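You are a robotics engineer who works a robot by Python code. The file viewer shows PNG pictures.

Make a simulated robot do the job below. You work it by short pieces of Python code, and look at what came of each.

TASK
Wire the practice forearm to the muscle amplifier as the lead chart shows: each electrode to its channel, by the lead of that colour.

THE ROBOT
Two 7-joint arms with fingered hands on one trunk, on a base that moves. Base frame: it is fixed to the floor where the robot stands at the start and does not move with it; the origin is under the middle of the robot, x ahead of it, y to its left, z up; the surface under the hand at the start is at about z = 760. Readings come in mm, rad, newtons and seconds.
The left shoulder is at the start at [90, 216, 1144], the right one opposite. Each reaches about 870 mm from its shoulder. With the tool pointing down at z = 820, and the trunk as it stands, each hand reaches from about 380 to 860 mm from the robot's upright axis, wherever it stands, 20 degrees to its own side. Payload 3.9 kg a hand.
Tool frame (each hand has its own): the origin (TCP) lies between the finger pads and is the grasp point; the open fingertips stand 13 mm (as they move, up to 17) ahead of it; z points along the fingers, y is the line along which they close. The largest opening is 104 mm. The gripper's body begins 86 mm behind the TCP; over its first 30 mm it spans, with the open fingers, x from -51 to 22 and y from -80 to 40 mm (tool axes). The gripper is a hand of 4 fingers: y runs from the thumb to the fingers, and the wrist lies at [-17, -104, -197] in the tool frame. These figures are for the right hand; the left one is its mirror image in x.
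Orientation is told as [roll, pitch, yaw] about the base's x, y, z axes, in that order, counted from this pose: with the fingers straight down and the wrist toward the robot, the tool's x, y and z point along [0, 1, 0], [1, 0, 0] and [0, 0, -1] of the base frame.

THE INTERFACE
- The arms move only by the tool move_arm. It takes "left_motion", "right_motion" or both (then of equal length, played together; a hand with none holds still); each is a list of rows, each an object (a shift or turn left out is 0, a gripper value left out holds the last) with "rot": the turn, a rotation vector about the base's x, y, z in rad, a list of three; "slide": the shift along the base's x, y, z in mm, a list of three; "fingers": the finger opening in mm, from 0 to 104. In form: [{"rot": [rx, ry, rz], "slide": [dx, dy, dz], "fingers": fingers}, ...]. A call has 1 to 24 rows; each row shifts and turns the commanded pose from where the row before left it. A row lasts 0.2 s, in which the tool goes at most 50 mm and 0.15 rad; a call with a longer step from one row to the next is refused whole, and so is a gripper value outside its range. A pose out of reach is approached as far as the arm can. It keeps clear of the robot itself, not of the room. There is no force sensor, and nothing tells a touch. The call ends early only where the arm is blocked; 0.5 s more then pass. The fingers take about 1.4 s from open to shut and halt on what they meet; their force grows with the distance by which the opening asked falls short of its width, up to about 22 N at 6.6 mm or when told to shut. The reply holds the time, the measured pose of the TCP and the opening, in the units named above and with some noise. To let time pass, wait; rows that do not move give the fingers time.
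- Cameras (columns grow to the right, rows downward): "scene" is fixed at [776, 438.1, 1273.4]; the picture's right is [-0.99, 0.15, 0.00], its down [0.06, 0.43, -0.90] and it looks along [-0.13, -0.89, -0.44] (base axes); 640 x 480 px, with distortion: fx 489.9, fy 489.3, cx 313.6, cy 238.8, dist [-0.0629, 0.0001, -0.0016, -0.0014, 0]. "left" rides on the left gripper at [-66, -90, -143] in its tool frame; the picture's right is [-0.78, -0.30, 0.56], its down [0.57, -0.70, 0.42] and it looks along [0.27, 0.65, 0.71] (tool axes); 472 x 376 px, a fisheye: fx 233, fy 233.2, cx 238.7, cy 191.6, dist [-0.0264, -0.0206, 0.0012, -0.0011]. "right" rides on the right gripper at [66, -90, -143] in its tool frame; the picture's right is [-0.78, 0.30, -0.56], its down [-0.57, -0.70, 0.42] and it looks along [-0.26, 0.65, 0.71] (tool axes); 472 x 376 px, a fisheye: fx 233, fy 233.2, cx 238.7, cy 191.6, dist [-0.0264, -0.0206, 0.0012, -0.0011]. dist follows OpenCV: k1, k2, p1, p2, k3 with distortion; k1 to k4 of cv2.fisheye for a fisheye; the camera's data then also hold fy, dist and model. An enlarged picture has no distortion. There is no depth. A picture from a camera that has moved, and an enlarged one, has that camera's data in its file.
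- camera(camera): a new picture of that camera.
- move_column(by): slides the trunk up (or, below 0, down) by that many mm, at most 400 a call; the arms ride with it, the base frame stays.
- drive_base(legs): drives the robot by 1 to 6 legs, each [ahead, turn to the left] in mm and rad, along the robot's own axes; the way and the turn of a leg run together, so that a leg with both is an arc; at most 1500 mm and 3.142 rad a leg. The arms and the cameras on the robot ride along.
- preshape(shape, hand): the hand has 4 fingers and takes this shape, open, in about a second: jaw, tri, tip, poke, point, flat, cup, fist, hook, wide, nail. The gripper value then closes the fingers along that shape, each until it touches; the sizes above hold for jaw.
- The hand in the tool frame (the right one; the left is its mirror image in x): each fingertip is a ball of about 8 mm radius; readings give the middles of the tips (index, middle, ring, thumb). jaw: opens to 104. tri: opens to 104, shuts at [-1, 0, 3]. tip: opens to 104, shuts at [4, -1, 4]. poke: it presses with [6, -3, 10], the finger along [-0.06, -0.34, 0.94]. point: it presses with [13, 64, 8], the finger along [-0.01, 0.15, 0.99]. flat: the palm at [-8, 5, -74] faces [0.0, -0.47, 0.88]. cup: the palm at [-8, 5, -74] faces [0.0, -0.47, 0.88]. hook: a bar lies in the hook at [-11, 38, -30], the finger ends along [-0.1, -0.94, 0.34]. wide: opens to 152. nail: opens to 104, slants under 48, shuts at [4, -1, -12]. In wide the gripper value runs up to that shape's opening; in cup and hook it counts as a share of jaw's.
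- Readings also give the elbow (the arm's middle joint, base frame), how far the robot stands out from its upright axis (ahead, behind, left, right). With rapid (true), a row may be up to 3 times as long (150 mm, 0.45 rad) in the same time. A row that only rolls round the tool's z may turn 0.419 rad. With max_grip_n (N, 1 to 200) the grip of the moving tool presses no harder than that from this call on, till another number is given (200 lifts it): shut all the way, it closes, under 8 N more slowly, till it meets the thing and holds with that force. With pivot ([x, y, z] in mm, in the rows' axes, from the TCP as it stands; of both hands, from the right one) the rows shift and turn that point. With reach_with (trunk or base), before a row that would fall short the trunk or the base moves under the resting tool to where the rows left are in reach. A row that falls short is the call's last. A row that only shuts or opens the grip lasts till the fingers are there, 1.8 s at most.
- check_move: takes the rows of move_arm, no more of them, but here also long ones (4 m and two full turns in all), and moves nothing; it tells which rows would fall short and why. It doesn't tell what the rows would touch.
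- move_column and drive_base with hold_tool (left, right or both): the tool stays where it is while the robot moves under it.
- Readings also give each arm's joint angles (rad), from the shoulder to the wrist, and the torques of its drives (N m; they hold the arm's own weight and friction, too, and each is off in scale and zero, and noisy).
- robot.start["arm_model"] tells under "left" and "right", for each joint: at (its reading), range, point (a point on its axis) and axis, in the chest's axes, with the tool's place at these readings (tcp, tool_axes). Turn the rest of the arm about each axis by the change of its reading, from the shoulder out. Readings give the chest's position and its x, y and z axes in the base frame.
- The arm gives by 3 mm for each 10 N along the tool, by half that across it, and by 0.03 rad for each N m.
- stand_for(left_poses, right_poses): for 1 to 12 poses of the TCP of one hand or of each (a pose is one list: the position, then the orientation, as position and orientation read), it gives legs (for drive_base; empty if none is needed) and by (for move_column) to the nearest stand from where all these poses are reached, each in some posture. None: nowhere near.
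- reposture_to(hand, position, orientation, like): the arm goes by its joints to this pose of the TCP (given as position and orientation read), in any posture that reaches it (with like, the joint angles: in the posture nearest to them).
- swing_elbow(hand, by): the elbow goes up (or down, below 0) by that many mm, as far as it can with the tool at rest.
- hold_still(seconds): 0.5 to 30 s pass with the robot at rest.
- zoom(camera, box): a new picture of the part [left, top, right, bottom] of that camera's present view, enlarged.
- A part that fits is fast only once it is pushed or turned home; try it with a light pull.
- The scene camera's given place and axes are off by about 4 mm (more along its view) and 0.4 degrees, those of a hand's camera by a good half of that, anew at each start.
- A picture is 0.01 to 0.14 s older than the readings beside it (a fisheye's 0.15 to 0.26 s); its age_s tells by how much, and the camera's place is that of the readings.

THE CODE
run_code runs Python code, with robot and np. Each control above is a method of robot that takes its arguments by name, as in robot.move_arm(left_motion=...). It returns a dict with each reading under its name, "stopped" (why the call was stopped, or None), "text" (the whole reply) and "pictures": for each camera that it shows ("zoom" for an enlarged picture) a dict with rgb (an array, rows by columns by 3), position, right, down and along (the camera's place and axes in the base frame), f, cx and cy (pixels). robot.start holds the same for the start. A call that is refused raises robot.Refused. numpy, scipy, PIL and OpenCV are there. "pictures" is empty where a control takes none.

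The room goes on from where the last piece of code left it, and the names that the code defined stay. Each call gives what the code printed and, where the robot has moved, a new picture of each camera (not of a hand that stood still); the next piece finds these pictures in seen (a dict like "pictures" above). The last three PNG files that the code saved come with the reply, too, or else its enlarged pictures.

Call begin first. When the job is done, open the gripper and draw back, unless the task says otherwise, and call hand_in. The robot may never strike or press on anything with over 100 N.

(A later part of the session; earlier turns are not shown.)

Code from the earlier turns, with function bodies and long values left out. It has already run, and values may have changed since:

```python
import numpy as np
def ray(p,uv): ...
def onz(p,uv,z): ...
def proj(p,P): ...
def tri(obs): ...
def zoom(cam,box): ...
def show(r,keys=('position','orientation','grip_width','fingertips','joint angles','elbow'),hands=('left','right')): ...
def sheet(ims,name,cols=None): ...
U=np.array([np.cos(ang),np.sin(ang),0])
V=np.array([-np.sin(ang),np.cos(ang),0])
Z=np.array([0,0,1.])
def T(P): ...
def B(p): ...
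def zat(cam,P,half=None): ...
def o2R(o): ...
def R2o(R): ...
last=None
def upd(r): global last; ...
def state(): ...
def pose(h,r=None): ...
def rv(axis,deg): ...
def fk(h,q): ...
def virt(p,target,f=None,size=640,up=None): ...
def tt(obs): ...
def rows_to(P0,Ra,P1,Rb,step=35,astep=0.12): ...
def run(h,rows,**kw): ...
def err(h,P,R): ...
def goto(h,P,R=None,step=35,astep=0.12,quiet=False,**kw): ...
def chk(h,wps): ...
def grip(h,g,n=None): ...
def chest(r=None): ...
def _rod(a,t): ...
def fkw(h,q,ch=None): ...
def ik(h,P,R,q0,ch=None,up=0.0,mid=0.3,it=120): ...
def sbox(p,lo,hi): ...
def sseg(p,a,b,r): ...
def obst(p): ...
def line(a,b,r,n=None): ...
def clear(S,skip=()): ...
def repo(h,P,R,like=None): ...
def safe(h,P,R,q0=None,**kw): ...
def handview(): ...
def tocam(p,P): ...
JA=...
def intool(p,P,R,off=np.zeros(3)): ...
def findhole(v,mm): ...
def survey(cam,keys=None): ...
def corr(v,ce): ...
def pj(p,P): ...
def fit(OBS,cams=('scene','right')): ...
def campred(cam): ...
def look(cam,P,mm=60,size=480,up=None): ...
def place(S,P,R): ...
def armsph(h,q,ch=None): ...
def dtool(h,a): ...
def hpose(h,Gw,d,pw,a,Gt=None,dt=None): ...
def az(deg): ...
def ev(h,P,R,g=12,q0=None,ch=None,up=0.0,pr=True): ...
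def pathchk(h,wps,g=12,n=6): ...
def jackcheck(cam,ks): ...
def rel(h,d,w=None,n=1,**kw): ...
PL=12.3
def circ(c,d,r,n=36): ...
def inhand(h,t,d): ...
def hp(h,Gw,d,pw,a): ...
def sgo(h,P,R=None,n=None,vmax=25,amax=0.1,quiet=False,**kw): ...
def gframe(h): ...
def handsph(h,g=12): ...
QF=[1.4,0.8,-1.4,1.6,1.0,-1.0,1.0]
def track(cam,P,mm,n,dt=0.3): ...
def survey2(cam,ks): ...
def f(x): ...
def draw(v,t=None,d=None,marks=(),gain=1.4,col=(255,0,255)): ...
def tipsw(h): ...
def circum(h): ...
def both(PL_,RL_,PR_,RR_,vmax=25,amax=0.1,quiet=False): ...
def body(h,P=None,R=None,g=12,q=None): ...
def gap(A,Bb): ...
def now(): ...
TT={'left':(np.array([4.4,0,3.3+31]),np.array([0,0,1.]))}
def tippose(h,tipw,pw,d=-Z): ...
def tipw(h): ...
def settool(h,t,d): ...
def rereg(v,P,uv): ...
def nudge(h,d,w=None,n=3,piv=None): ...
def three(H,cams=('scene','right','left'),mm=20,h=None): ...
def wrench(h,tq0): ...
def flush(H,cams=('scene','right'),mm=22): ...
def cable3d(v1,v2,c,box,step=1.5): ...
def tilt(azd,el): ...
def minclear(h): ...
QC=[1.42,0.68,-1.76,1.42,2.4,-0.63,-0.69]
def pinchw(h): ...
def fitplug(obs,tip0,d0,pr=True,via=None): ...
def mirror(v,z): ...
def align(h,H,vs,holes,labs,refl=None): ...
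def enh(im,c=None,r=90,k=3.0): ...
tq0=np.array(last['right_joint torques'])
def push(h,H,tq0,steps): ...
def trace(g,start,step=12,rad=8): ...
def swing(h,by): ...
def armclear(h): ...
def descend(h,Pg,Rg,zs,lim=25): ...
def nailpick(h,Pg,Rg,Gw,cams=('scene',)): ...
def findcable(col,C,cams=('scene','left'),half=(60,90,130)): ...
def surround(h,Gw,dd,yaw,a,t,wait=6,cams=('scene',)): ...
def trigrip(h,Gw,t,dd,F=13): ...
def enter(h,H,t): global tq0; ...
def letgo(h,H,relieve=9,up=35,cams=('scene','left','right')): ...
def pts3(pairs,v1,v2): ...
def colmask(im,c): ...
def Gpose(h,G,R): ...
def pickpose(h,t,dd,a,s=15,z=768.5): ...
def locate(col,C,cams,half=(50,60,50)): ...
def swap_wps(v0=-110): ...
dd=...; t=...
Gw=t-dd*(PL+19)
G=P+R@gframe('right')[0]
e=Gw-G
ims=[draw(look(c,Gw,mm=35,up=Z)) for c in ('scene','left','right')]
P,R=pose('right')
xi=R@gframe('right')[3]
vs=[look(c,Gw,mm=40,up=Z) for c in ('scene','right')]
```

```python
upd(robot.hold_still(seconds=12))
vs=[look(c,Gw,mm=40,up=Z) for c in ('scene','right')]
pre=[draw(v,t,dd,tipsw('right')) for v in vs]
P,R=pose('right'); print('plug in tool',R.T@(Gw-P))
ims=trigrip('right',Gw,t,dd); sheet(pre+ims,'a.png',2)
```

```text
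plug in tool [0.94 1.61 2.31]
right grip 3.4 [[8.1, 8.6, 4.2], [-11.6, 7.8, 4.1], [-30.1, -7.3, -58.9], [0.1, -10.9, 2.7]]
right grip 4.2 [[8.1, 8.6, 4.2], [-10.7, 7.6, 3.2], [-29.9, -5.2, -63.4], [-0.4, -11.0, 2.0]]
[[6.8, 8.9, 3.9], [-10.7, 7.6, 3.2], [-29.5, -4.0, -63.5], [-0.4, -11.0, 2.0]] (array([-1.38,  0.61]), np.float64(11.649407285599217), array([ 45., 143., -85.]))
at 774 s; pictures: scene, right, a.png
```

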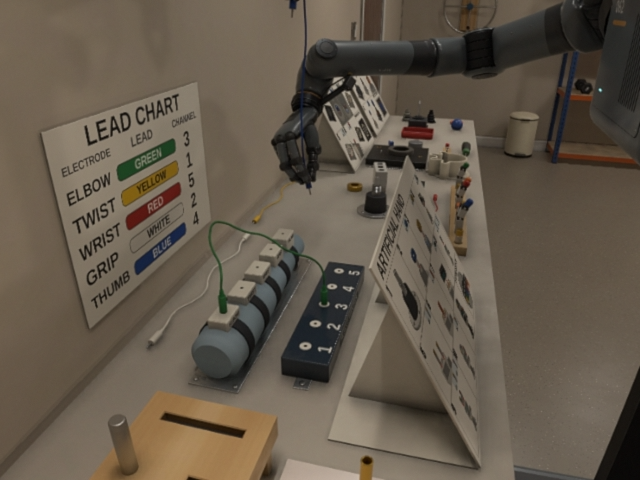

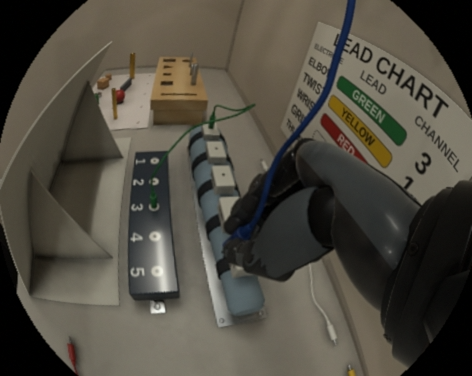

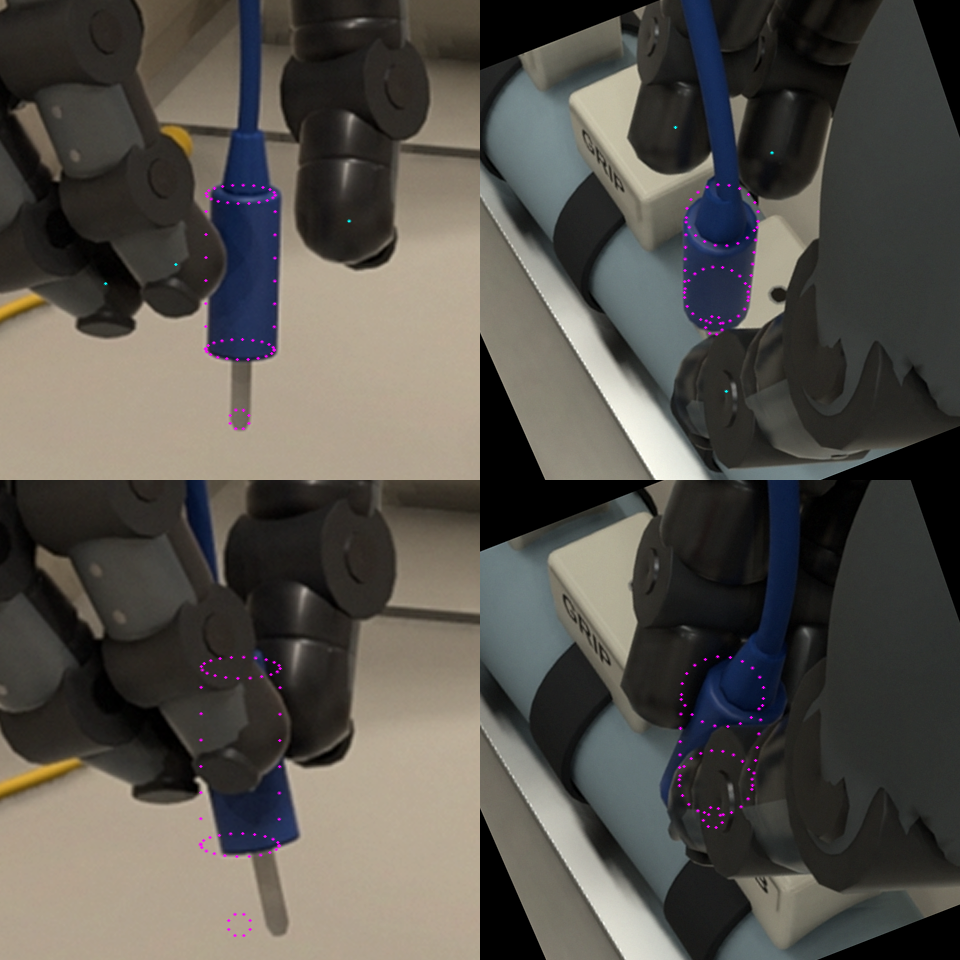

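```python
TT['right']=(np.array([-1.0,-2.0,34.5]),np.array([0,-0.08,0.997]))
TT['left']=(np.array([-2.0,-2.0,34.5]),np.array([-0.05,-0.1,0.993]))
H=B(JA['THUMB'])
La=hp('left',[775,-50,1195],-Z,az(-55),0); Lb=hp('left',[745,5,1105],-Z,az(-60),0)
Ra_=tippose('right',H+Z*50+B([-15,-15,0])-B([0,0,0]),az(60)); Rb=tippose('right',H+Z*16,az(60))
pathchk('left',[La,Lb]); pathchk('right',[Ra_,Rb])
print(gap(body('left',*La),body('right',*Ra_)),gap(body('left',*Lb),body('right',*Rb)),np.linalg.norm(La[0]-Ra_[0]),np.linalg.norm(Lb[0]-Rb[0]))
```

```text
path: hand (154.7, 'poster') arm (225.6, 'poster') ik 0.0 q [ 1.49  1.07 -1.35  2.03  1.52 -0.83  0.27]
path: hand (46.0, 'elec') arm (101.9, 'poster') ik 0.0 q [ 0.82  0.86 -0.97  1.57  1.41 -0.78 -0.38]
83.60935385386338 87.65850712171954 267.72639304307563 242.61789710188978
at 774 s; pictures: none, as the robot has not moved
```

```python
sgo('left',*La,vmax=15)
sgo('right',*Ra_,vmax=12)
both(*Lb,*Rb,vmax=12); upd(robot.hold_still(seconds=1)); now()
vs=three(H,('scene','right','left'),mm=28,h='right')
```

```text
left at [ 772.8   -48.74 1201.6 ] err [ 0.35 -0.72 -2.8 ] 0.32 elbow [ 534.21  340.4  1374.2 ] q [1.737, 0.918, -1.346, 1.805, 1.681, -0.948, 0.349]
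right at [ 811.55 -119.85  944.4 ] err [ 0.14  0.85 -1.25] 0.31 elbow [ 472.11 -419.93 1177.9 ] q [0.831, 0.979, -0.958, 1.703, 1.449, -0.801, -0.318]
left at [ 744.5     5.34 1106.5 ] err [-1.29  0.36  2.3 ] 0.45 elbow [ 514.69  395.4  1341.5 ] q [1.559, 1.093, -1.422, 2.033, 1.56, -0.78, 0.26]
right at [ 828.77 -103.86  906.7 ] err [-2.07 -0.15  2.45] 0.23 elbow [ 484.49 -392.95 1158.3 ] q [0.836, 0.869, -0.997, 1.576, 1.408, -0.763, -0.358]
left hand [(154.3, 'poster'), (205.4, 'wall')] arm [(225.3, 'poster'), (314.2, 'wall')]
right hand [(43.7, 'elec'), (55.4, 'arm')] arm [(102.4, 'poster'), (212.8, 'elec')]
between 88
at 783 s; pictures: scene, right, left, a.png
```

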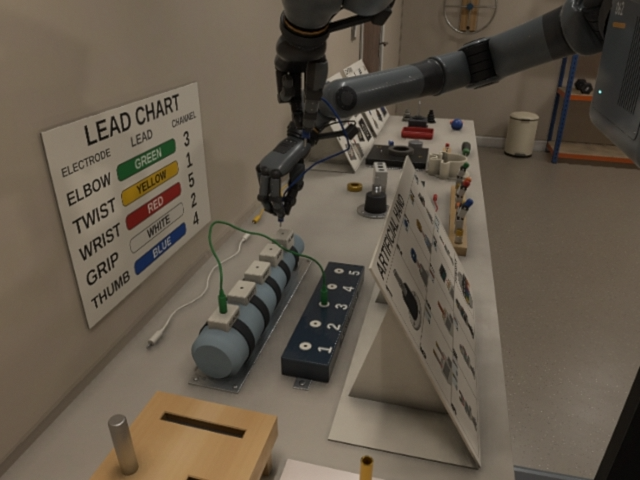

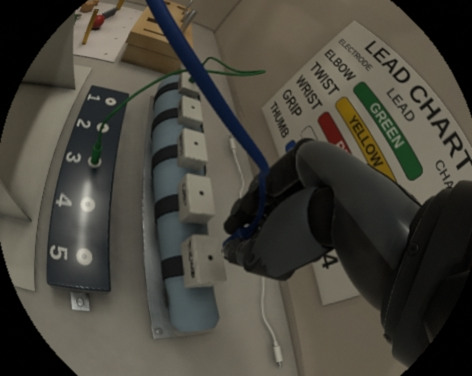

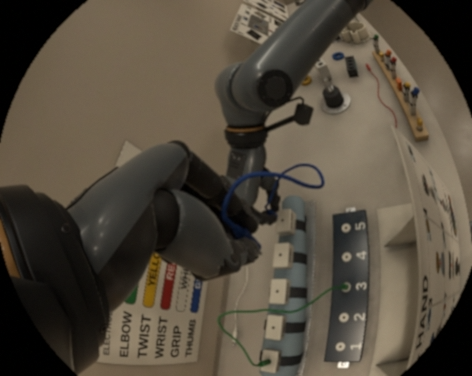

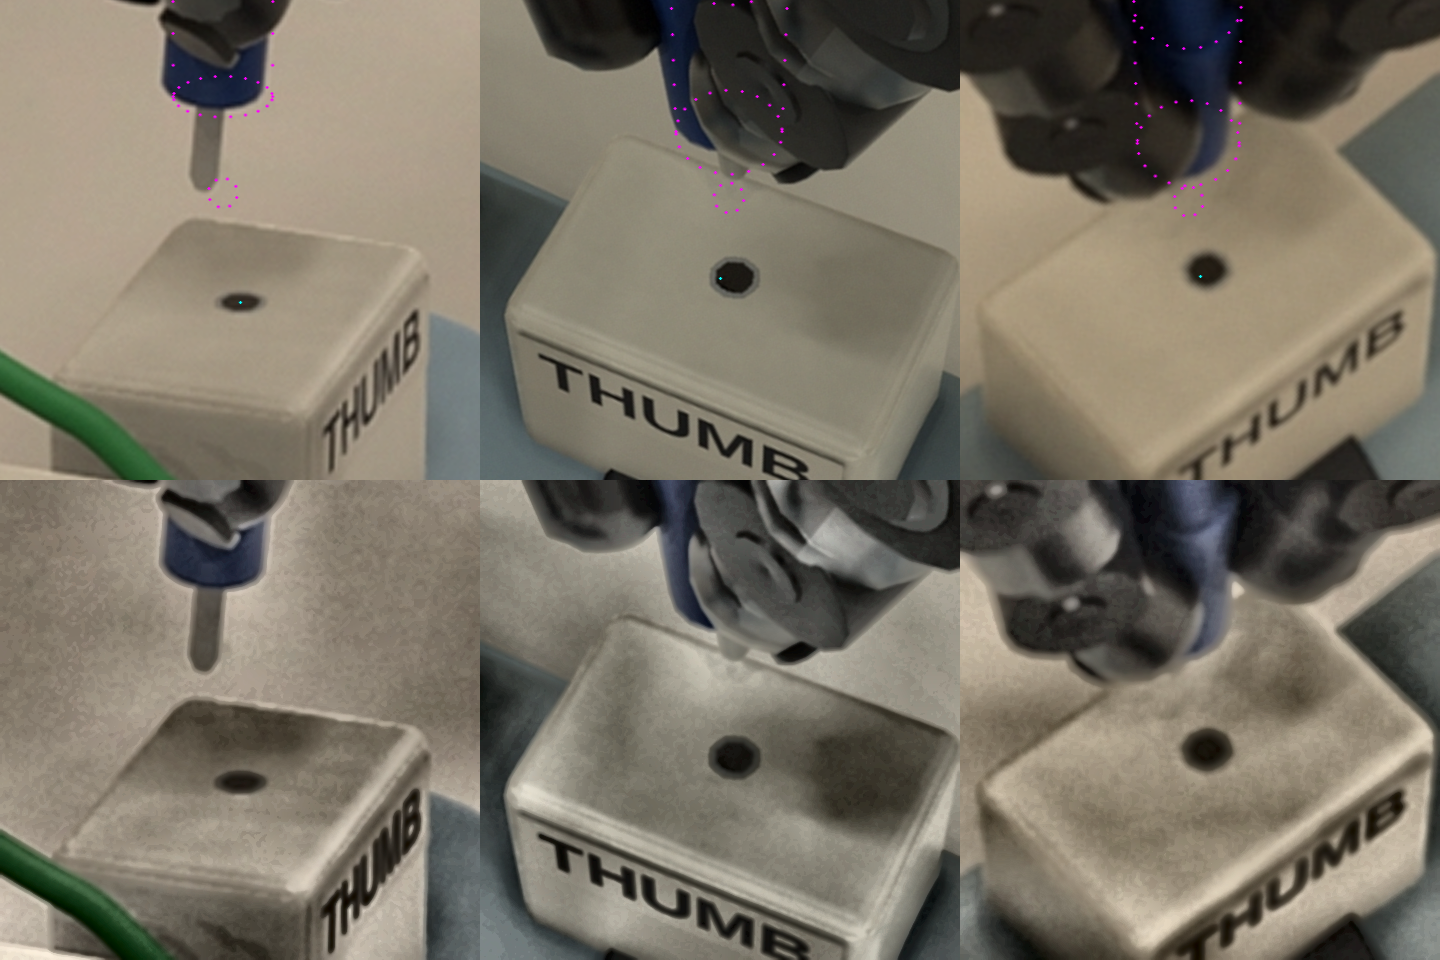

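```python
t,dd=align('right',H,vs,[(240,302),(255,277),(247,270)],[{'tip':(204,178),'face':(213,88)},{'tip':(255,165),'axis':[(236,55),(244,112)]},None])
sgo('right',*tippose('right',H+Z*5.5,az(60)),vmax=5); upd(robot.hold_still(seconds=1))
vs=three(H,('scene','right','left'),mm=20,h='right')
```

```text
fit res [-0.1  0.  -0.1 -0.2 -0.1  0.2 -0.2 -0.2  0.6  0.6] tip [ 831.81 -101.85  874.78] dir [ 0.11 -0.03 -0.99] pinch from face 16.3
tip-hole [ 3.87  1.99 16.19] tilt [ 6.07 -1.61]
in hand: tip [-1.45  0.78 32.28] dir [-0.1  -0.05  0.99]
right at [ 826.78 -107.03  899.3 ] err [ 1.61  0.19 -3.02] 0.16 elbow [ 496.66 -379.4  1156.4 ] q [0.862, 0.813, -0.974, 1.449, 1.553, -0.855, -0.456]
at 785 s; pictures: scene, right, a.png
```

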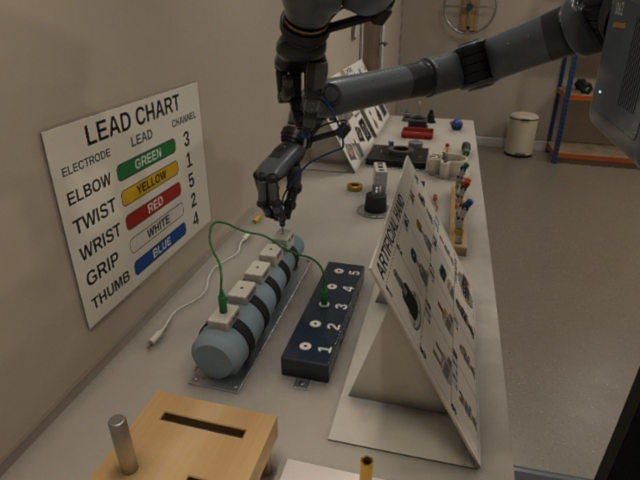

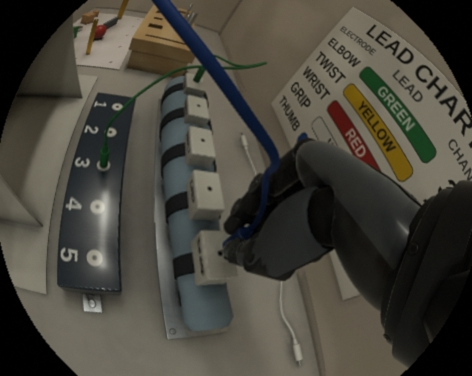

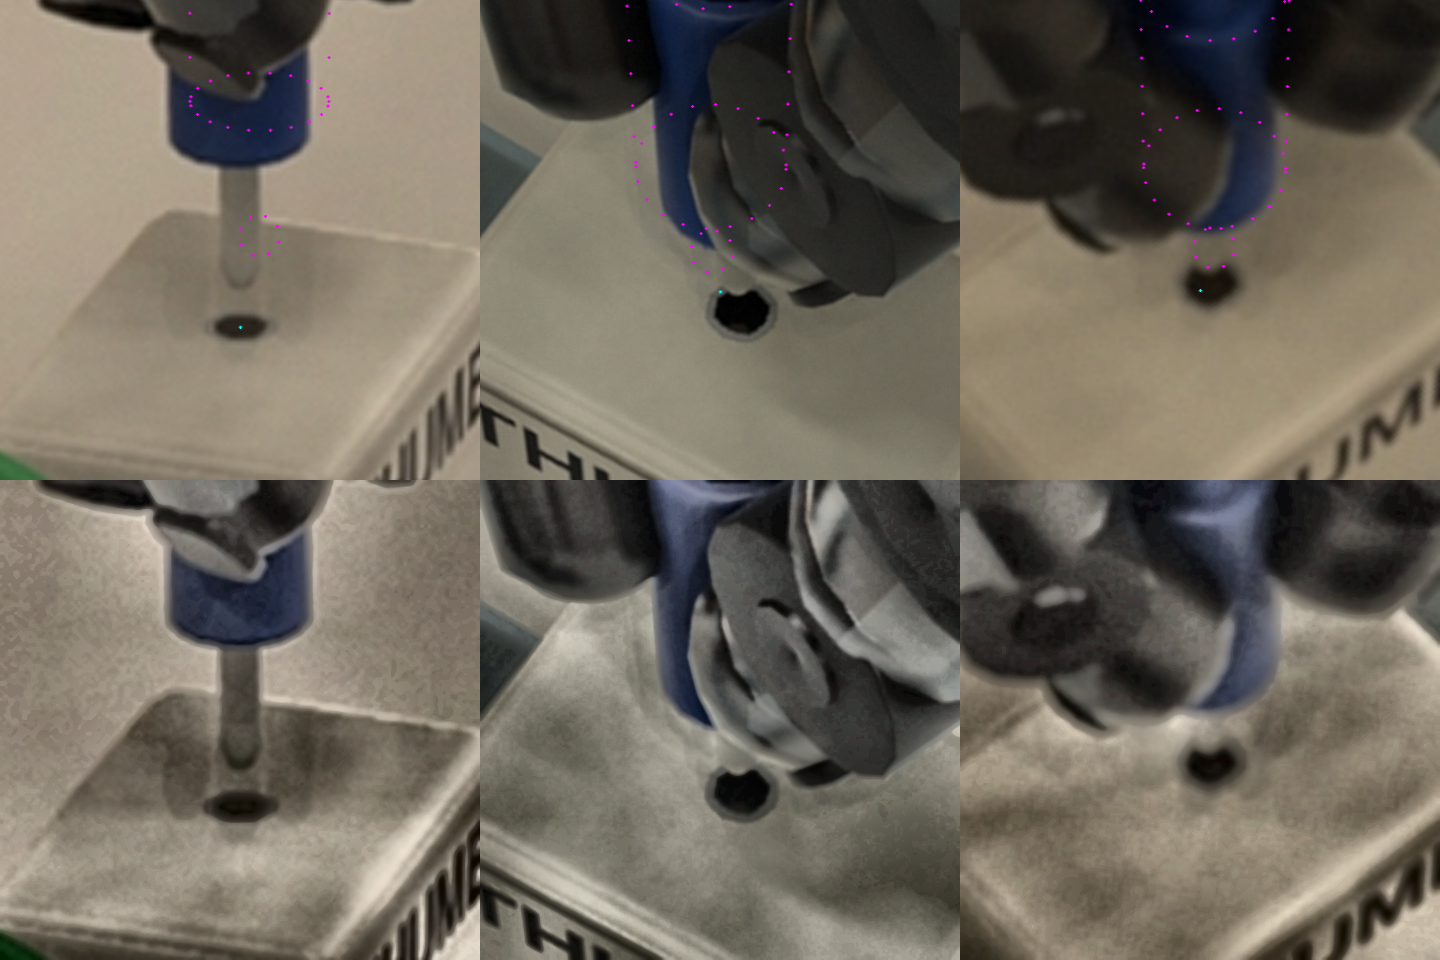

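```python
t,dd=align('right',H,vs,[(240,327),(262,312),(251,286)],[{'tip':(239,270),'face':(239,138)},{'tip':(259,276),'axis':[(256,60),(257,180)]},{'tip':(250,254)}])
print(enter('right',H,t))
sheet(flush(H,('scene','right','left')),'a.png')
```

```text
fit res [ 0.   0.   0.2 -0.1  0.   0.  -0.2 -0.1 -0.1  0.   0.3  0.7] tip [ 827.94 -103.57  863.95] dir [ 0.02  0.01 -1.  ] pinch from face 19.6
tip-hole [-0.01  0.27  5.35] tilt [0.88 0.61]
in hand: tip [-2.91  1.81 35.47] dir [-0.11 -0.03  0.99]
moved [ 0.26 -0.1  -0.3 ] asked [ 0.01 -0.27  0.  ]
asked 8.850421401568042 tip [ 2.78 -0.36 -5.65] F [-0.36 -0.07  2.97] [[7.3, 7.7, 4.5], [-11.4, 6.5, 3.4], [-1.0, -10.4, 2.5]]
(np.float64(-5.649578598431958), np.float64(2.9708340730325533))
at 789 s; pictures: scene, right, a.png
```

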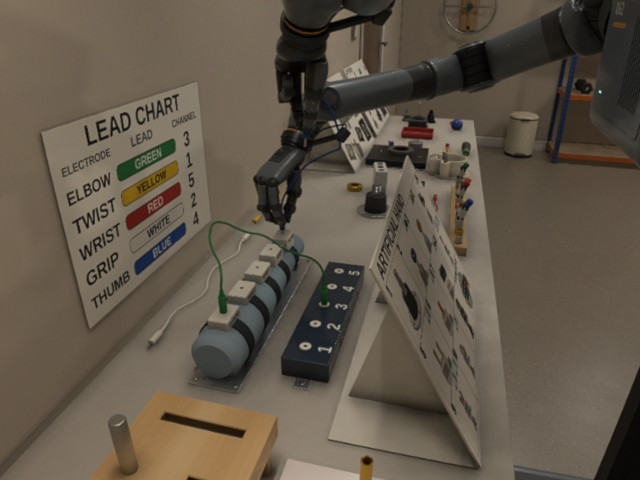

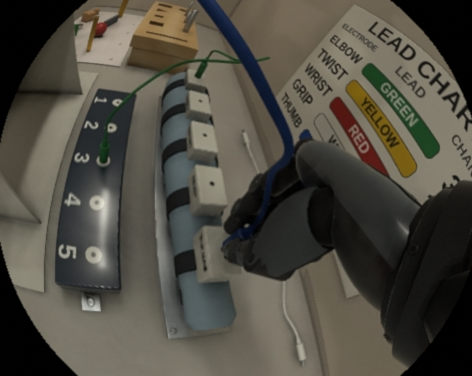

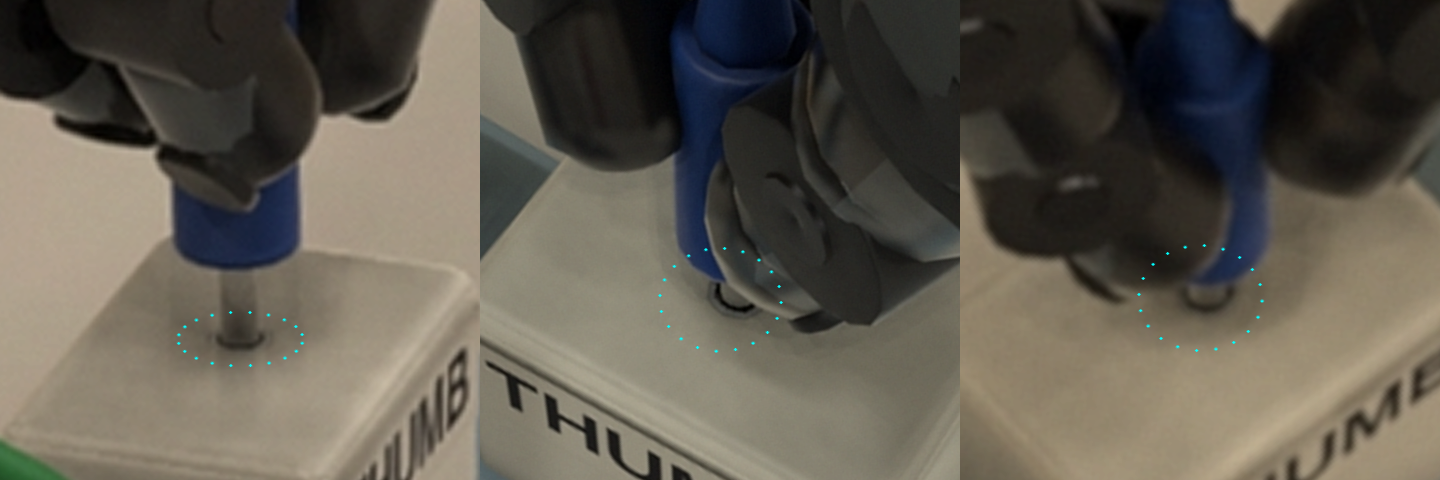

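```python
push('right',H,tq0,[4,4,3,3,3])
sheet(flush(H,('scene','right','left')),'a.png')
```

```text
asked 4 tip [ 1.57 -0.34 -8.35] F [-0.41 -0.1   3.47] [[7.3, 7.7, 4.5], [-11.4, 6.5, 3.4], [-1.0, -10.4, 2.5]]
asked 4 tip [ 1.7   0.33 -8.44] F [-0.24 -0.47  6.86] [[7.3, 7.7, 4.5], [-11.4, 6.5, 3.4], [-1.0, -10.4, 2.5]]
asked 3 tip [  2.34  -0.01 -10.14] F [ 0.47 -0.38  7.74] [[7.3, 7.7, 4.5], [-11.4, 6.5, 3.4], [-1.0, -10.4, 2.5]]
asked 3 tip [  2.85  -0.05 -14.14] F [-0.13 -0.78  7.57] [[7.3, 7.7, 4.5], [-11.4, 6.5, 3.4], [-1.0, -10.4, 2.5]]
asked 3 tip [  3.04   0.02 -14.63] F [-0.56 -1.2  11.23] [[7.3, 7.7, 4.5], [-11.4, 6.5, 3.4], [-1.0, -10.4, 2.5]]
at 796 s; pictures: scene, right, a.png
```

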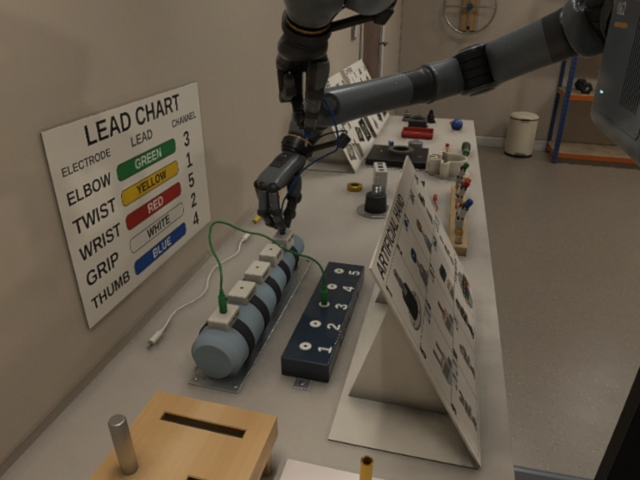

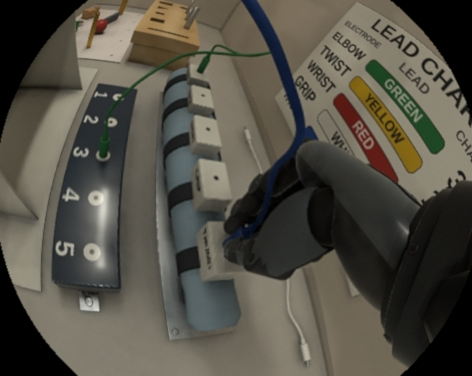

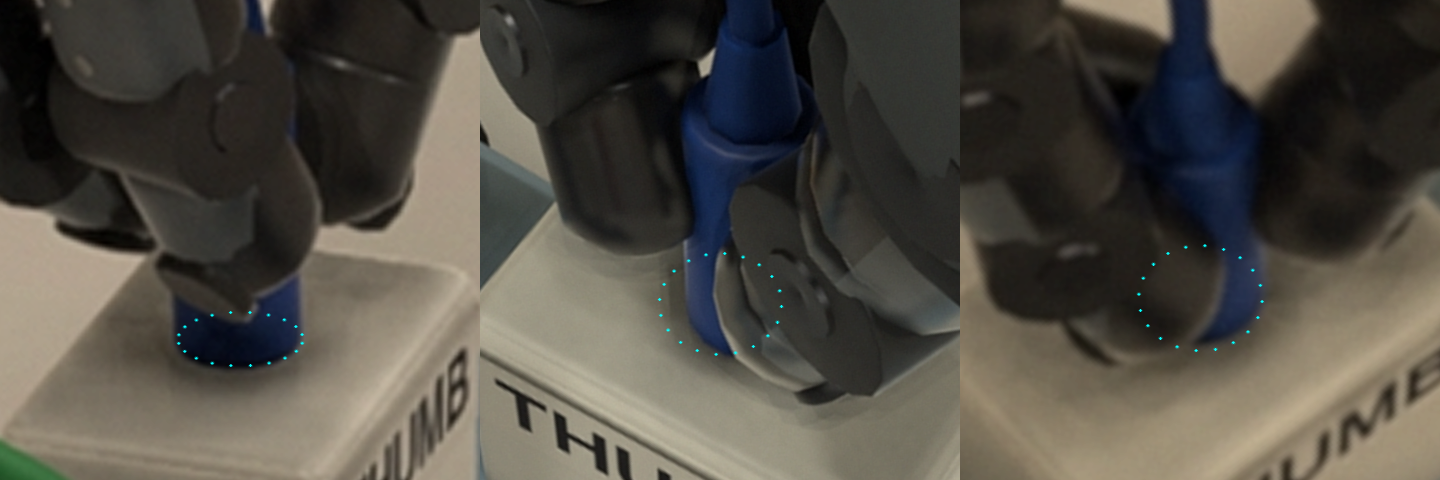

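```python
push('right',H,tq0,[2]); letgo('right',H,relieve=9)
```

```text
asked 2 tip [  2.36  -0.3  -16.32] F [ 0.89 -0.9  12.63] [[7.3, 7.7, 4.5], [-11.4, 6.5, 3.4], [-1.0, -10.4, 2.5]]
asked -9 tip [  2.23   0.23 -13.95] F [-0.66 -2.04  2.79] [[7.3, 7.7, 4.5], [-11.4, 6.4, 4.3], [-0.4, -10.7, 2.2]]
right grip 27.2 [[8.9, 21.8, 3.7], [-10.9, 22.1, 4.0], [-29.4, -7.1, -54.9], [-0.2, -23.2, 2.7]]
right at [ 829.44 -107.6   914.7 ] err [-1.34  1.81 -0.5 ] 0.0 elbow [ 493.13 -383.79 1168.  ] q [0.878, 0.834, -0.97, 1.477, 1.56, -0.867, -0.433]
(50.9, 'elec')
at 802 s; pictures: scene, right, a.png
```

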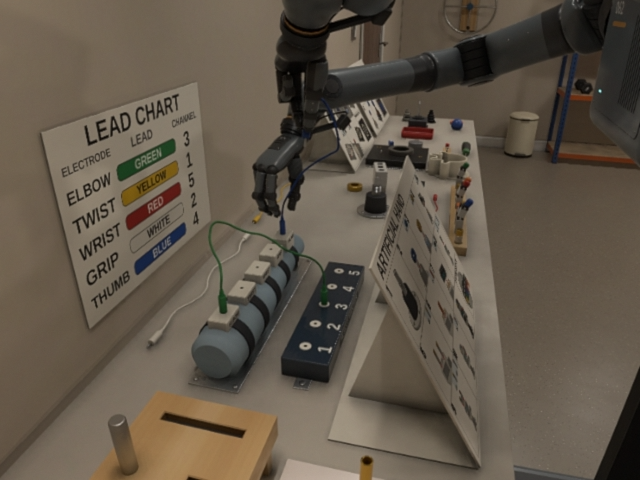

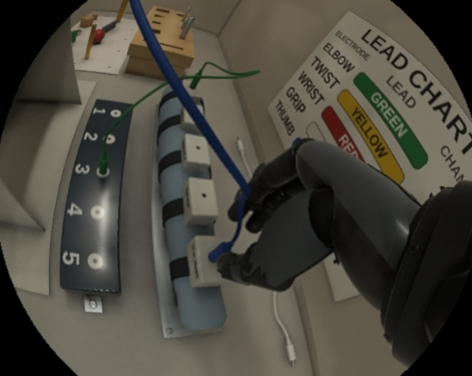

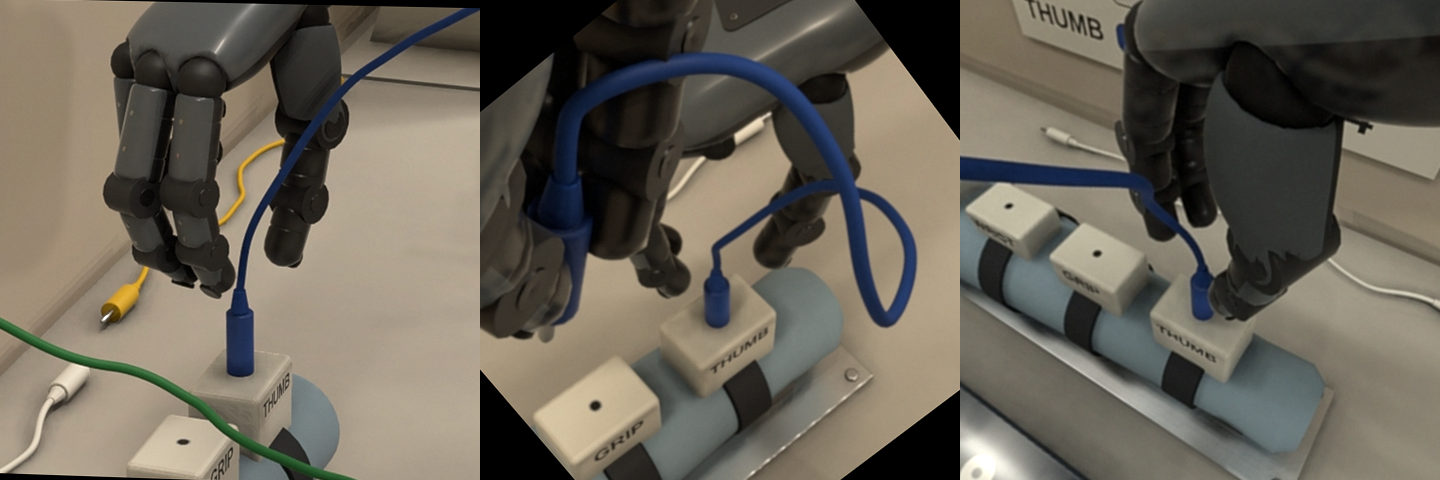

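```python
P,R=pose('right'); D=lambda u,v,z: u*U+v*V+z*Z
sgo('right',P+D(30,-30,8),vmax=10)
ims=[draw(look(c,H+Z*70,mm=130,up=Z)) for c in ('scene','left')]
P,R=pose('right'); sgo('right',P+D(10,-45,10),vmax=10)
ims+=[draw(look(c,H+Z*70,mm=130,up=Z)) for c in ('scene','left')]
sheet(ims,'a.png',2)
H4=B(JA[4])
for yaw in (-80,-90,-100,-110):
    Pq,Rq=tippose('left',H4-Z*12,az(yaw)); print(yaw); ev('left',Pq,Rq); ev('left',Pq,Rq,up=0.3)
```

```text
right at [ 857.83 -137.83  922.2 ] err [1.61 0.22 0.5 ] 0.34 elbow [ 505.92 -371.16 1168.  ] q [0.922, 0.798, -0.92, 1.306, 1.649, -0.944, -0.583]
right at [ 868.13 -181.8   932.3 ] err [-0.3  -1.02 -0.1 ] 0.37 elbow [ 506.37 -380.36 1172.7 ] q [0.922, 0.826, -0.862, 1.222, 1.714, -1.018, -0.698]
-80
q [ 1.14  0.71 -1.69  1.67  1.29 -0.29 -0.17] e 0.0 hand [(17.3, 'poster'), (18.2, 'amp'), (34.3, 'arm')] arm [(-23.2, 'poster'), (99.8, 'gusset')]
q [ 1.36  0.65 -2.04  1.63  0.95 -0.02  0.37] e 0.0 hand [(17.3, 'poster'), (18.2, 'amp'), (34.3, 'arm')] arm [(-22.9, 'poster'), (87.4, 'gusset')]
-90
q [ 1.06  0.67 -1.5   1.58  1.67 -0.5  -0.73] e 0.0 hand [(18.2, 'amp'), (33.8, 'poster'), (37.2, 'arm')] arm [(7.6, 'poster'), (120.5, 'gusset')]
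q [ 1.5   0.54 -1.98  1.45  2.73 -0.28 -1.37] e 0.0 hand [(18.2, 'amp'), (33.8, 'poster'), (37.2, 'arm')] arm [(54.4, 'poster'), (161.4, 'elec')]
-100
q [ 0.99  0.61 -1.35  1.47  1.79 -0.72 -1.04] e 0.0 hand [(18.2, 'amp'), (40.3, 'arm'), (52.0, 'elec')] arm [(20.1, 'poster'), (125.6, 'gusset')]
q [ 1.48  0.5  -1.96  1.32  2.81 -0.48 -1.59] e 0.0 hand [(18.2, 'amp'), (40.3, 'arm'), (52.0, 'elec')] arm [(75.4, 'poster'), (151.3, 'elec')]
-110
q [ 0.98  0.53 -1.27  1.34  1.86 -0.91 -1.27] e 0.0 hand [(18.2, 'amp'), (40.7, 'arm'), (52.5, 'elec')] arm [(24.9, 'poster'), (129.8, 'gusset')]
q [ 1.46  0.44 -1.94  1.2   2.81 -0.66 -1.72] e 0.0 hand [(18.2, 'amp'), (40.7, 'arm'), (52.5, 'elec')] arm [(87.7, 'poster'), (144.6, 'elec')]
at 806 s; pictures: scene, right, a.png
```

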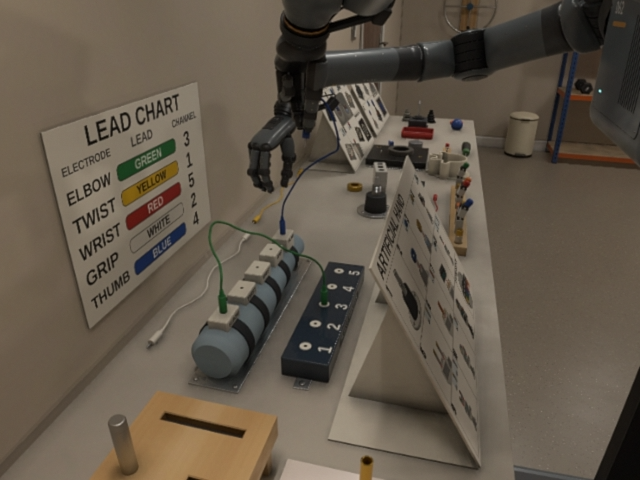

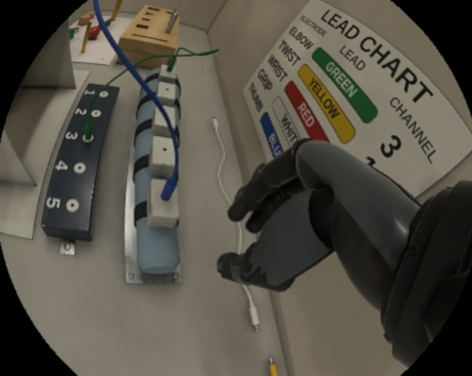

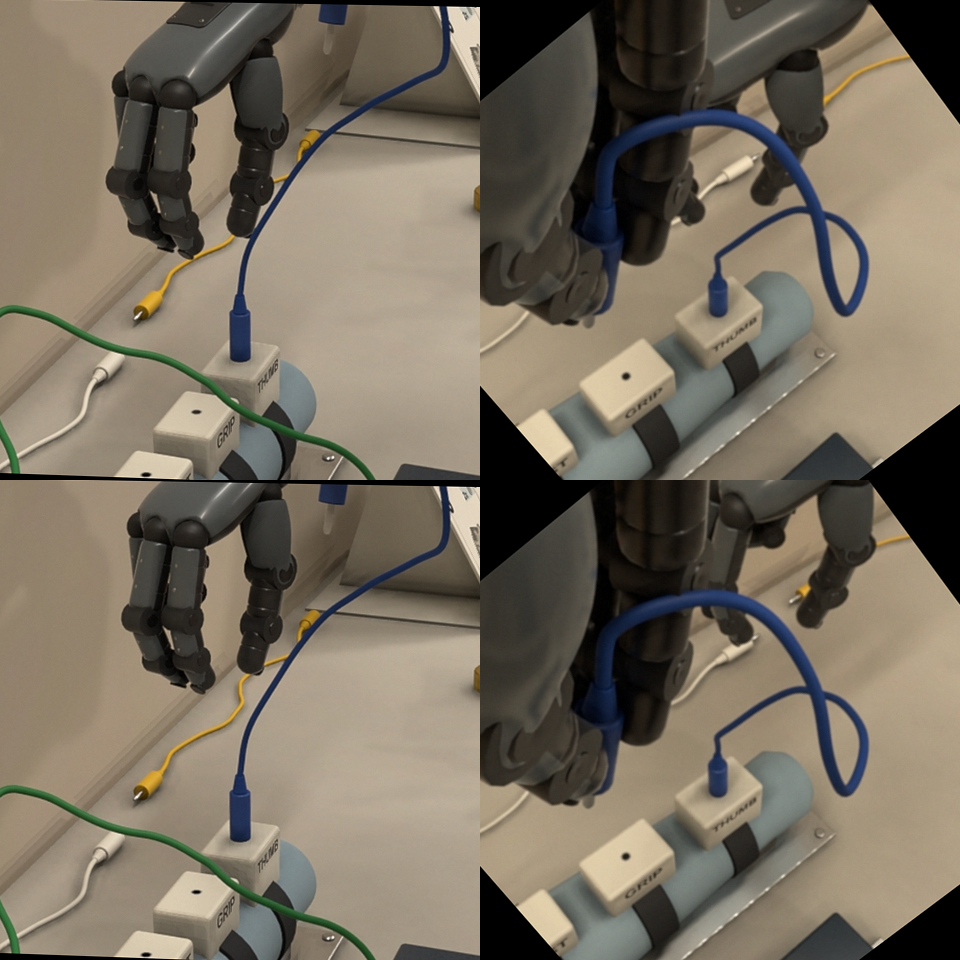

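```python
P,R=pose('right'); V1=(P+D(-10,-130,30),R); V2=hp('right',[745,-320,960],-Z,az(85),10)
pathchk('right',[V1,V2],28)
sgo('right',*V1,vmax=20); sgo('right',*V2,vmax=20)
print([j['range'] for j in robot.start['arm_model']['left']['joints']] if 'joints' in robot.start['arm_model']['left'] else robot.start['arm_model']['left'])
print('QC',QC,'QF',QF)
L3=tippose('left',H4+D(25,0,200),az(-95)); pathchk('left',[L3]); chk('left',[L3])
now()
```

```text
path: hand (77.7, 'wall') arm (135.4, 'wall') ik 0.0 q [ 0.74  1.15 -0.68  1.39  1.98 -1.47 -1.17]
right at [ 858.06 -312.77  961.8 ] err [0.06 0.97 0.5 ] 0.0 elbow [ 484.36 -414.75 1197.2 ] q [0.892, 0.974, -0.738, 1.087, 1.861, -1.203, -0.948]
right at [ 744.85 -322.42  964.9 ] err [-0.5   0.97 -0.95] 0.37 elbow [ 438.95 -454.53 1206.3 ] q [0.754, 1.154, -0.714, 1.382, 1.997, -1.461, -1.171]
{'at': [1.68232, 0.57823, -1.09223, 1.32977, -2.01586, 1.52036, -2.07188], 'range': [[-1.15192, 2.96706], [-0.40143, 2.56563], [-2.56563, 2.56563], [0.03491, 2.51327], [-2.86234, 2.86234], [-2.00713, 2.00713], [-3.00197, 3.00197]], 'point': [[69.8, 153.7, 0.1], [90.2, 216.5, 21.9], [173.1, 236.5, 37.8], [372.2, 254.7, 81.2], [443.6, 172.7, 112.2], [496.4, -59.9, 137.3], [529.6, -59.9, 93.4]], 'axis': [[0.0, -0.9554, -0.2954], [-0.1115, -0.2935, 0.9494], [-0.9555, -0.2308, -0.1836], [0.2247, -0.1666, -0.9601], [-0.4137, 0.8758, -0.2488], [0.6996, 0.4807, 0.5287], [-0.6027, -0.0005, 0.798]], 'slides': [False, False, False, False, False, False, False], 'tcp': [601.1, -76.6, -59.2], 'tool_axes': [[-0.0005, 1.0, 0.0002], [1.0, 0.0005, 0.0011], [0.0011, 0.0002, -1.0]]}
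QC [1.42, 0.68, -1.76, 1.42, 2.4, -0.63, -0.69] QF [1.4, 0.8, -1.4, 1.6, 1.0, -1.0, 1.0]
path: hand (114.5, 'poster') arm (178.6, 'poster') ik 0.0 q [ 1.31  0.86 -1.26  1.77  1.9  -0.85 -0.68]
every row is in reach
left fingertips at the last pose, as now bent (base frame): [[647.0, -334.0, 1026.0], [668.0, -336.0, 1029.0], [688.0, -332.0, 1096.0], [665.0, -320.0, 1027.0]]
left hand [(154.1, 'poster'), (206.6, 'wall')] arm [(224.1, 'poster'), (314.3, 'wall')]
right hand [(166.2, 'wall'), (183.7, 'knob')] arm [(186.2, 'wall'), (276.4, 'poster')]
between 259
at 811 s; pictures: scene, right
```

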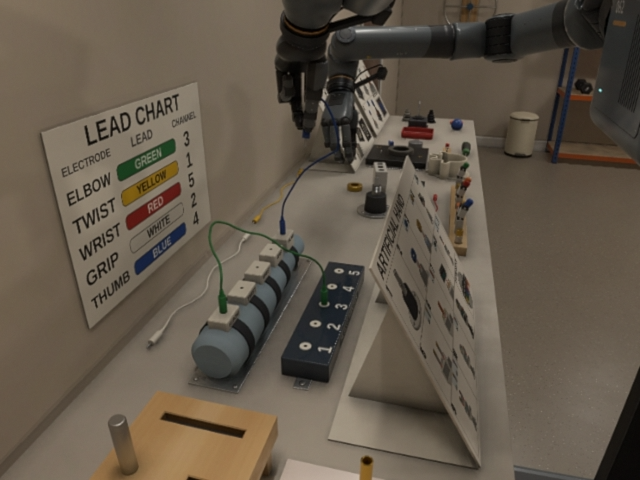

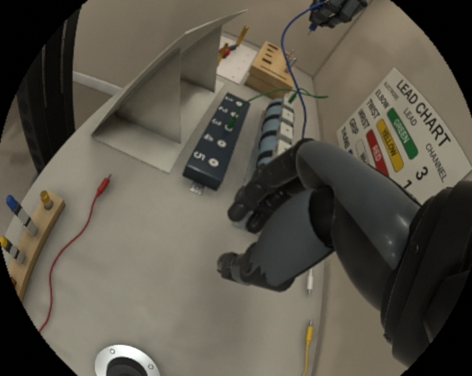

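```python
sgo('left',*L3,vmax=12); print(minclear('left'))
ims=[draw(look(c,H4+D(30,-30,150),mm=170,up=Z)) for c in ('scene','right')]
L4=tippose('left',H4+D(12,-12,120),az(-98)); pathchk('left',[L4])
sgo('left',*L4,vmax=12); print(minclear('left'))
ims+=[draw(look(c,H4+D(30,-30,120),mm=170,up=Z)) for c in ('scene','right')]
sheet(ims,'a.png',2)
```

```text
left at [ 736.87  -34.63 1029.9 ] err [-1.25 -0.13  0.46] 0.66 elbow [ 539.42  361.82 1272.5 ] q [1.311, 0.864, -1.286, 1.768, 1.908, -0.819, -0.684]
(115.9, 'poster')
path: hand (68.1, 'poster') arm (118.0, 'poster') ik 0.0 q [ 1.16  0.75 -1.3   1.69  1.8  -0.79 -0.79]
left at [720.95 -47.1  951.6 ] err [ 1.74  0.32 -1.24] 0.25 elbow [ 542.24  345.25 1236.1 ] q [1.206, 0.756, -1.347, 1.689, 1.841, -0.757, -0.799]
(68.3, 'poster')
at 816 s; pictures: scene, left, a.png
```

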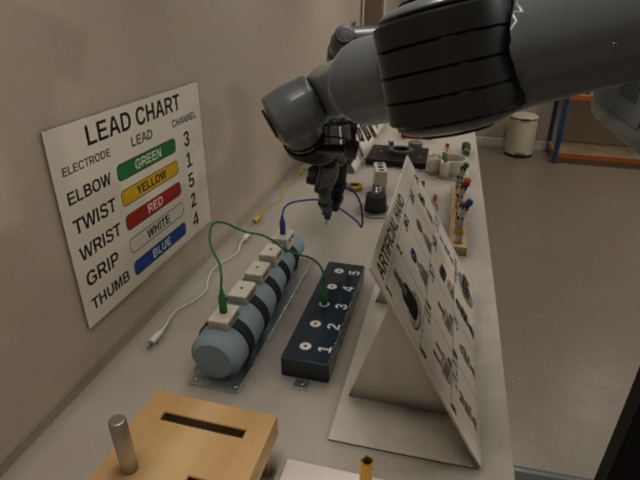

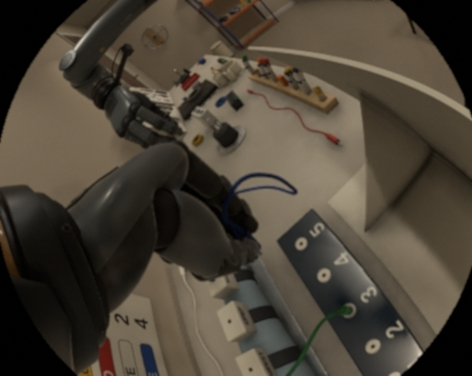

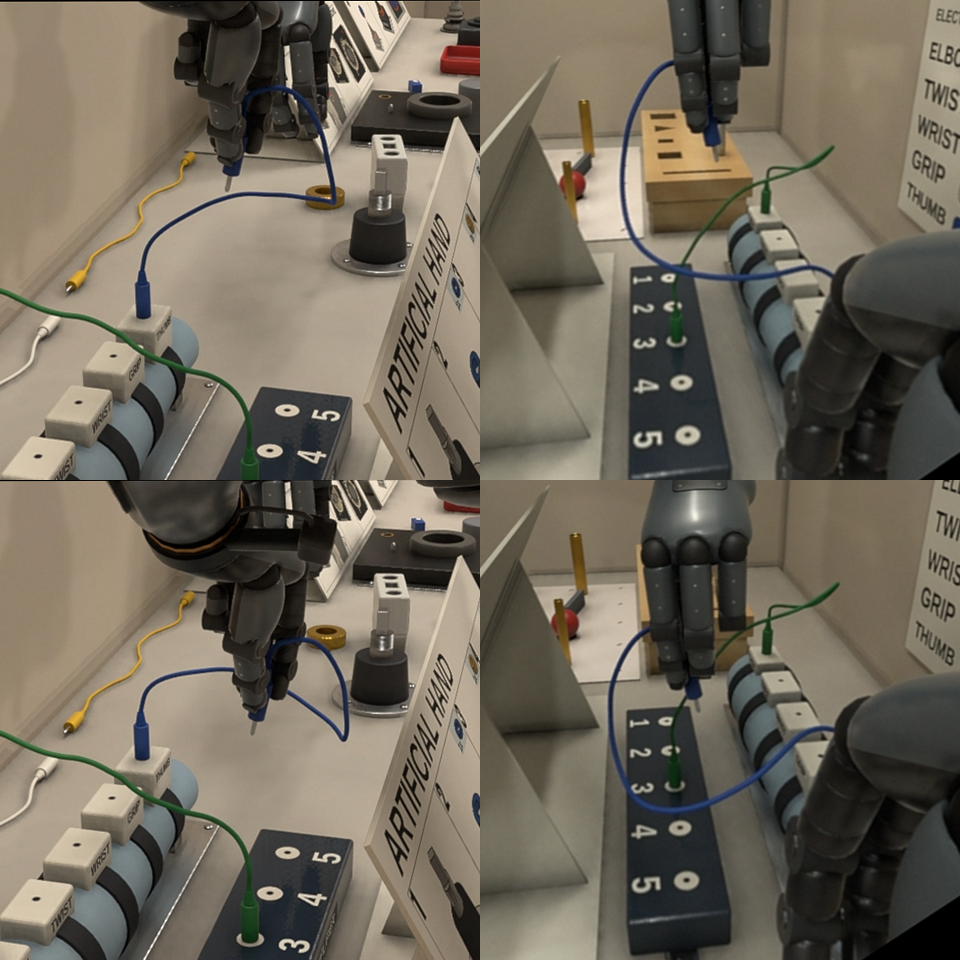

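```python
t,dd=tipw('left'); vs=[look(c,t+Z*12,mm=28,up=Z) for c in ('scene','right','left')]
sheet([draw(v,t,dd) for v in vs],'a.png'); print(last['left_fingertips'],circum('left'))
```

```text
[[-8.9, 11.1, 5.0], [11.5, 3.1, 1.8], [30.6, -3.7, -64.8], [1.0, -10.1, 2.3]] (array([-0.69,  2.02]), np.float64(12.239105386551506), array([132.,   5., -82.]))
at 816 s; pictures: a.png
```

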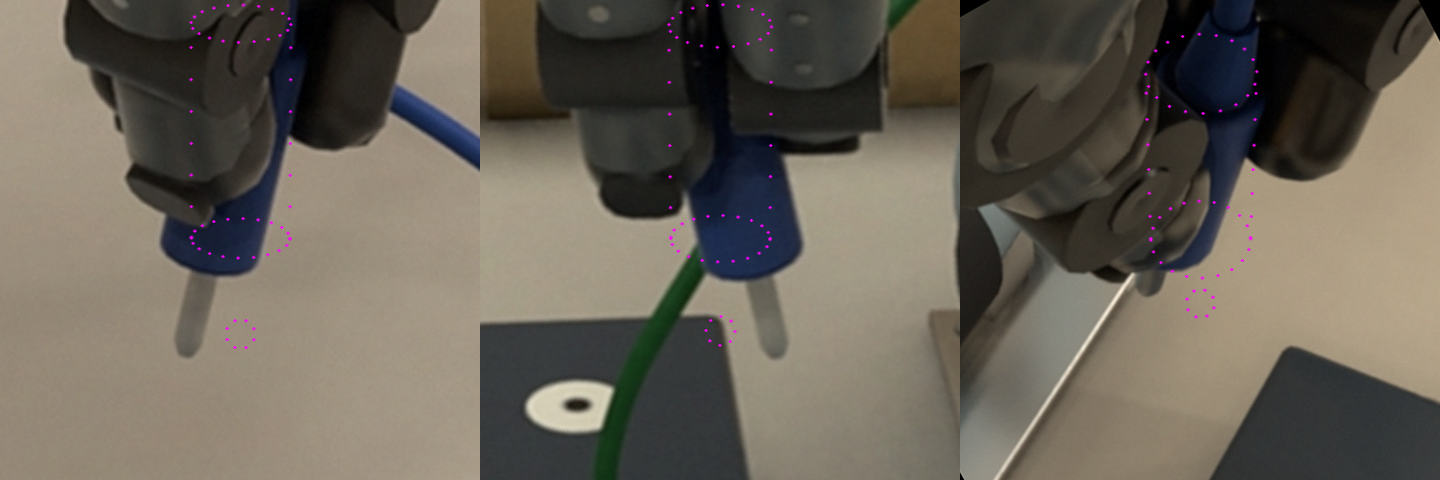

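```python
t,dd=fitplug([(vs[0],{'tip':(188,343),'face':(211,251),'axis':[(254,50)]}),(vs[1],{'tip':(294,344),'face':(272,254),'axis':[(247,150)]}),(vs[2],{'tip':(189,281),'rear':(252,78)})],t,dd,via=pinchw('left'))
settool('left',t,dd)
for yaw in (-80,-90,-100):
    Pq,Rq=tippose('left',H4-Z*12,az(yaw)); print(yaw); ev('left',Pq,Rq); ev('left',Pq,Rq,up=0.15)
# green cable in 3D
g=[look(c,B([750,35,880]),mm=110,up=Z) for c in ('scene','right','left')]
GC=cable3d(g[0],g[2],'green',[(690,860),(-10,110),(790,990)],2)
for z in range(830,960,12):
    m=GC[abs(GC[:,2]-z)<4]
    if len(m): print(z,np.round(np.median(m,0)),len(m))
```

```text
fit res [-0.1 -0.5 -0.3 -0.4  0.1  0.3 -0.   0.3  0.1 -0.4  0.7  0.8  0.5  0.4 -0.  -0.1] tip [727.12 -49.15 915.34] dir [ 0.2   0.02 -0.98] pinch from face 21.8
in hand: tip [ 4.55 -2.41 36.48] dir [ 0.15 -0.15  0.98]
-80
q [ 0.91  0.62 -1.31  1.46  1.76 -0.64 -0.73] e 0.0 hand [(19.4, 'amp'), (26.1, 'arm'), (35.4, 'elec')] arm [(10.0, 'poster'), (115.3, 'gusset')]
q [ 1.32  0.58 -1.8   1.37  2.56 -0.41 -1.14] e 0.0 hand [(19.4, 'amp'), (26.1, 'arm'), (35.4, 'elec')] arm [(59.8, 'poster'), (148.6, 'elec')]
-90
q [ 0.91  0.54 -1.23  1.32  1.86 -0.84 -0.98] e 0.0 hand [(19.4, 'amp'), (28.6, 'arm'), (37.5, 'elec')] arm [(18.0, 'poster'), (122.8, 'gusset')]
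q [ 1.32  0.51 -1.79  1.21  2.65 -0.62 -1.34] e 0.0 hand [(19.4, 'amp'), (28.6, 'arm'), (37.5, 'elec')] arm [(77.0, 'poster'), (139.1, 'elec')]
-100
q [ 0.94  0.45 -1.18  1.16  1.91 -1.02 -1.18] e 0.0 hand [(19.4, 'amp'), (30.7, 'arm'), (41.0, 'elec')] arm [(20.6, 'poster'), (125.5, 'gusset')]
q [ 1.31  0.42 -1.77  1.05  2.66 -0.82 -1.48] e 0.0 hand [(19.4, 'amp'), (30.7, 'arm'), (41.0, 'elec')] arm [(85.4, 'poster'), (133.4, 'elec')]
830 [710.  26. 830.] 108
842 [710.  26. 842.] 56
854 [710.  28. 854.] 56
866 [712.  28. 866.] 39
878 [720.  28. 878.] 28
890 [730.  36. 890.] 33
902 [746.  50. 902.] 58
914 [760.  62. 914.] 35
926 [776.  68. 926.] 37
938 [808.  68. 938.] 81
950 [836.  75. 948.] 14
at 816 s; pictures: 989_zoom.png, 990_zoom.png, 991_zoom.png
```

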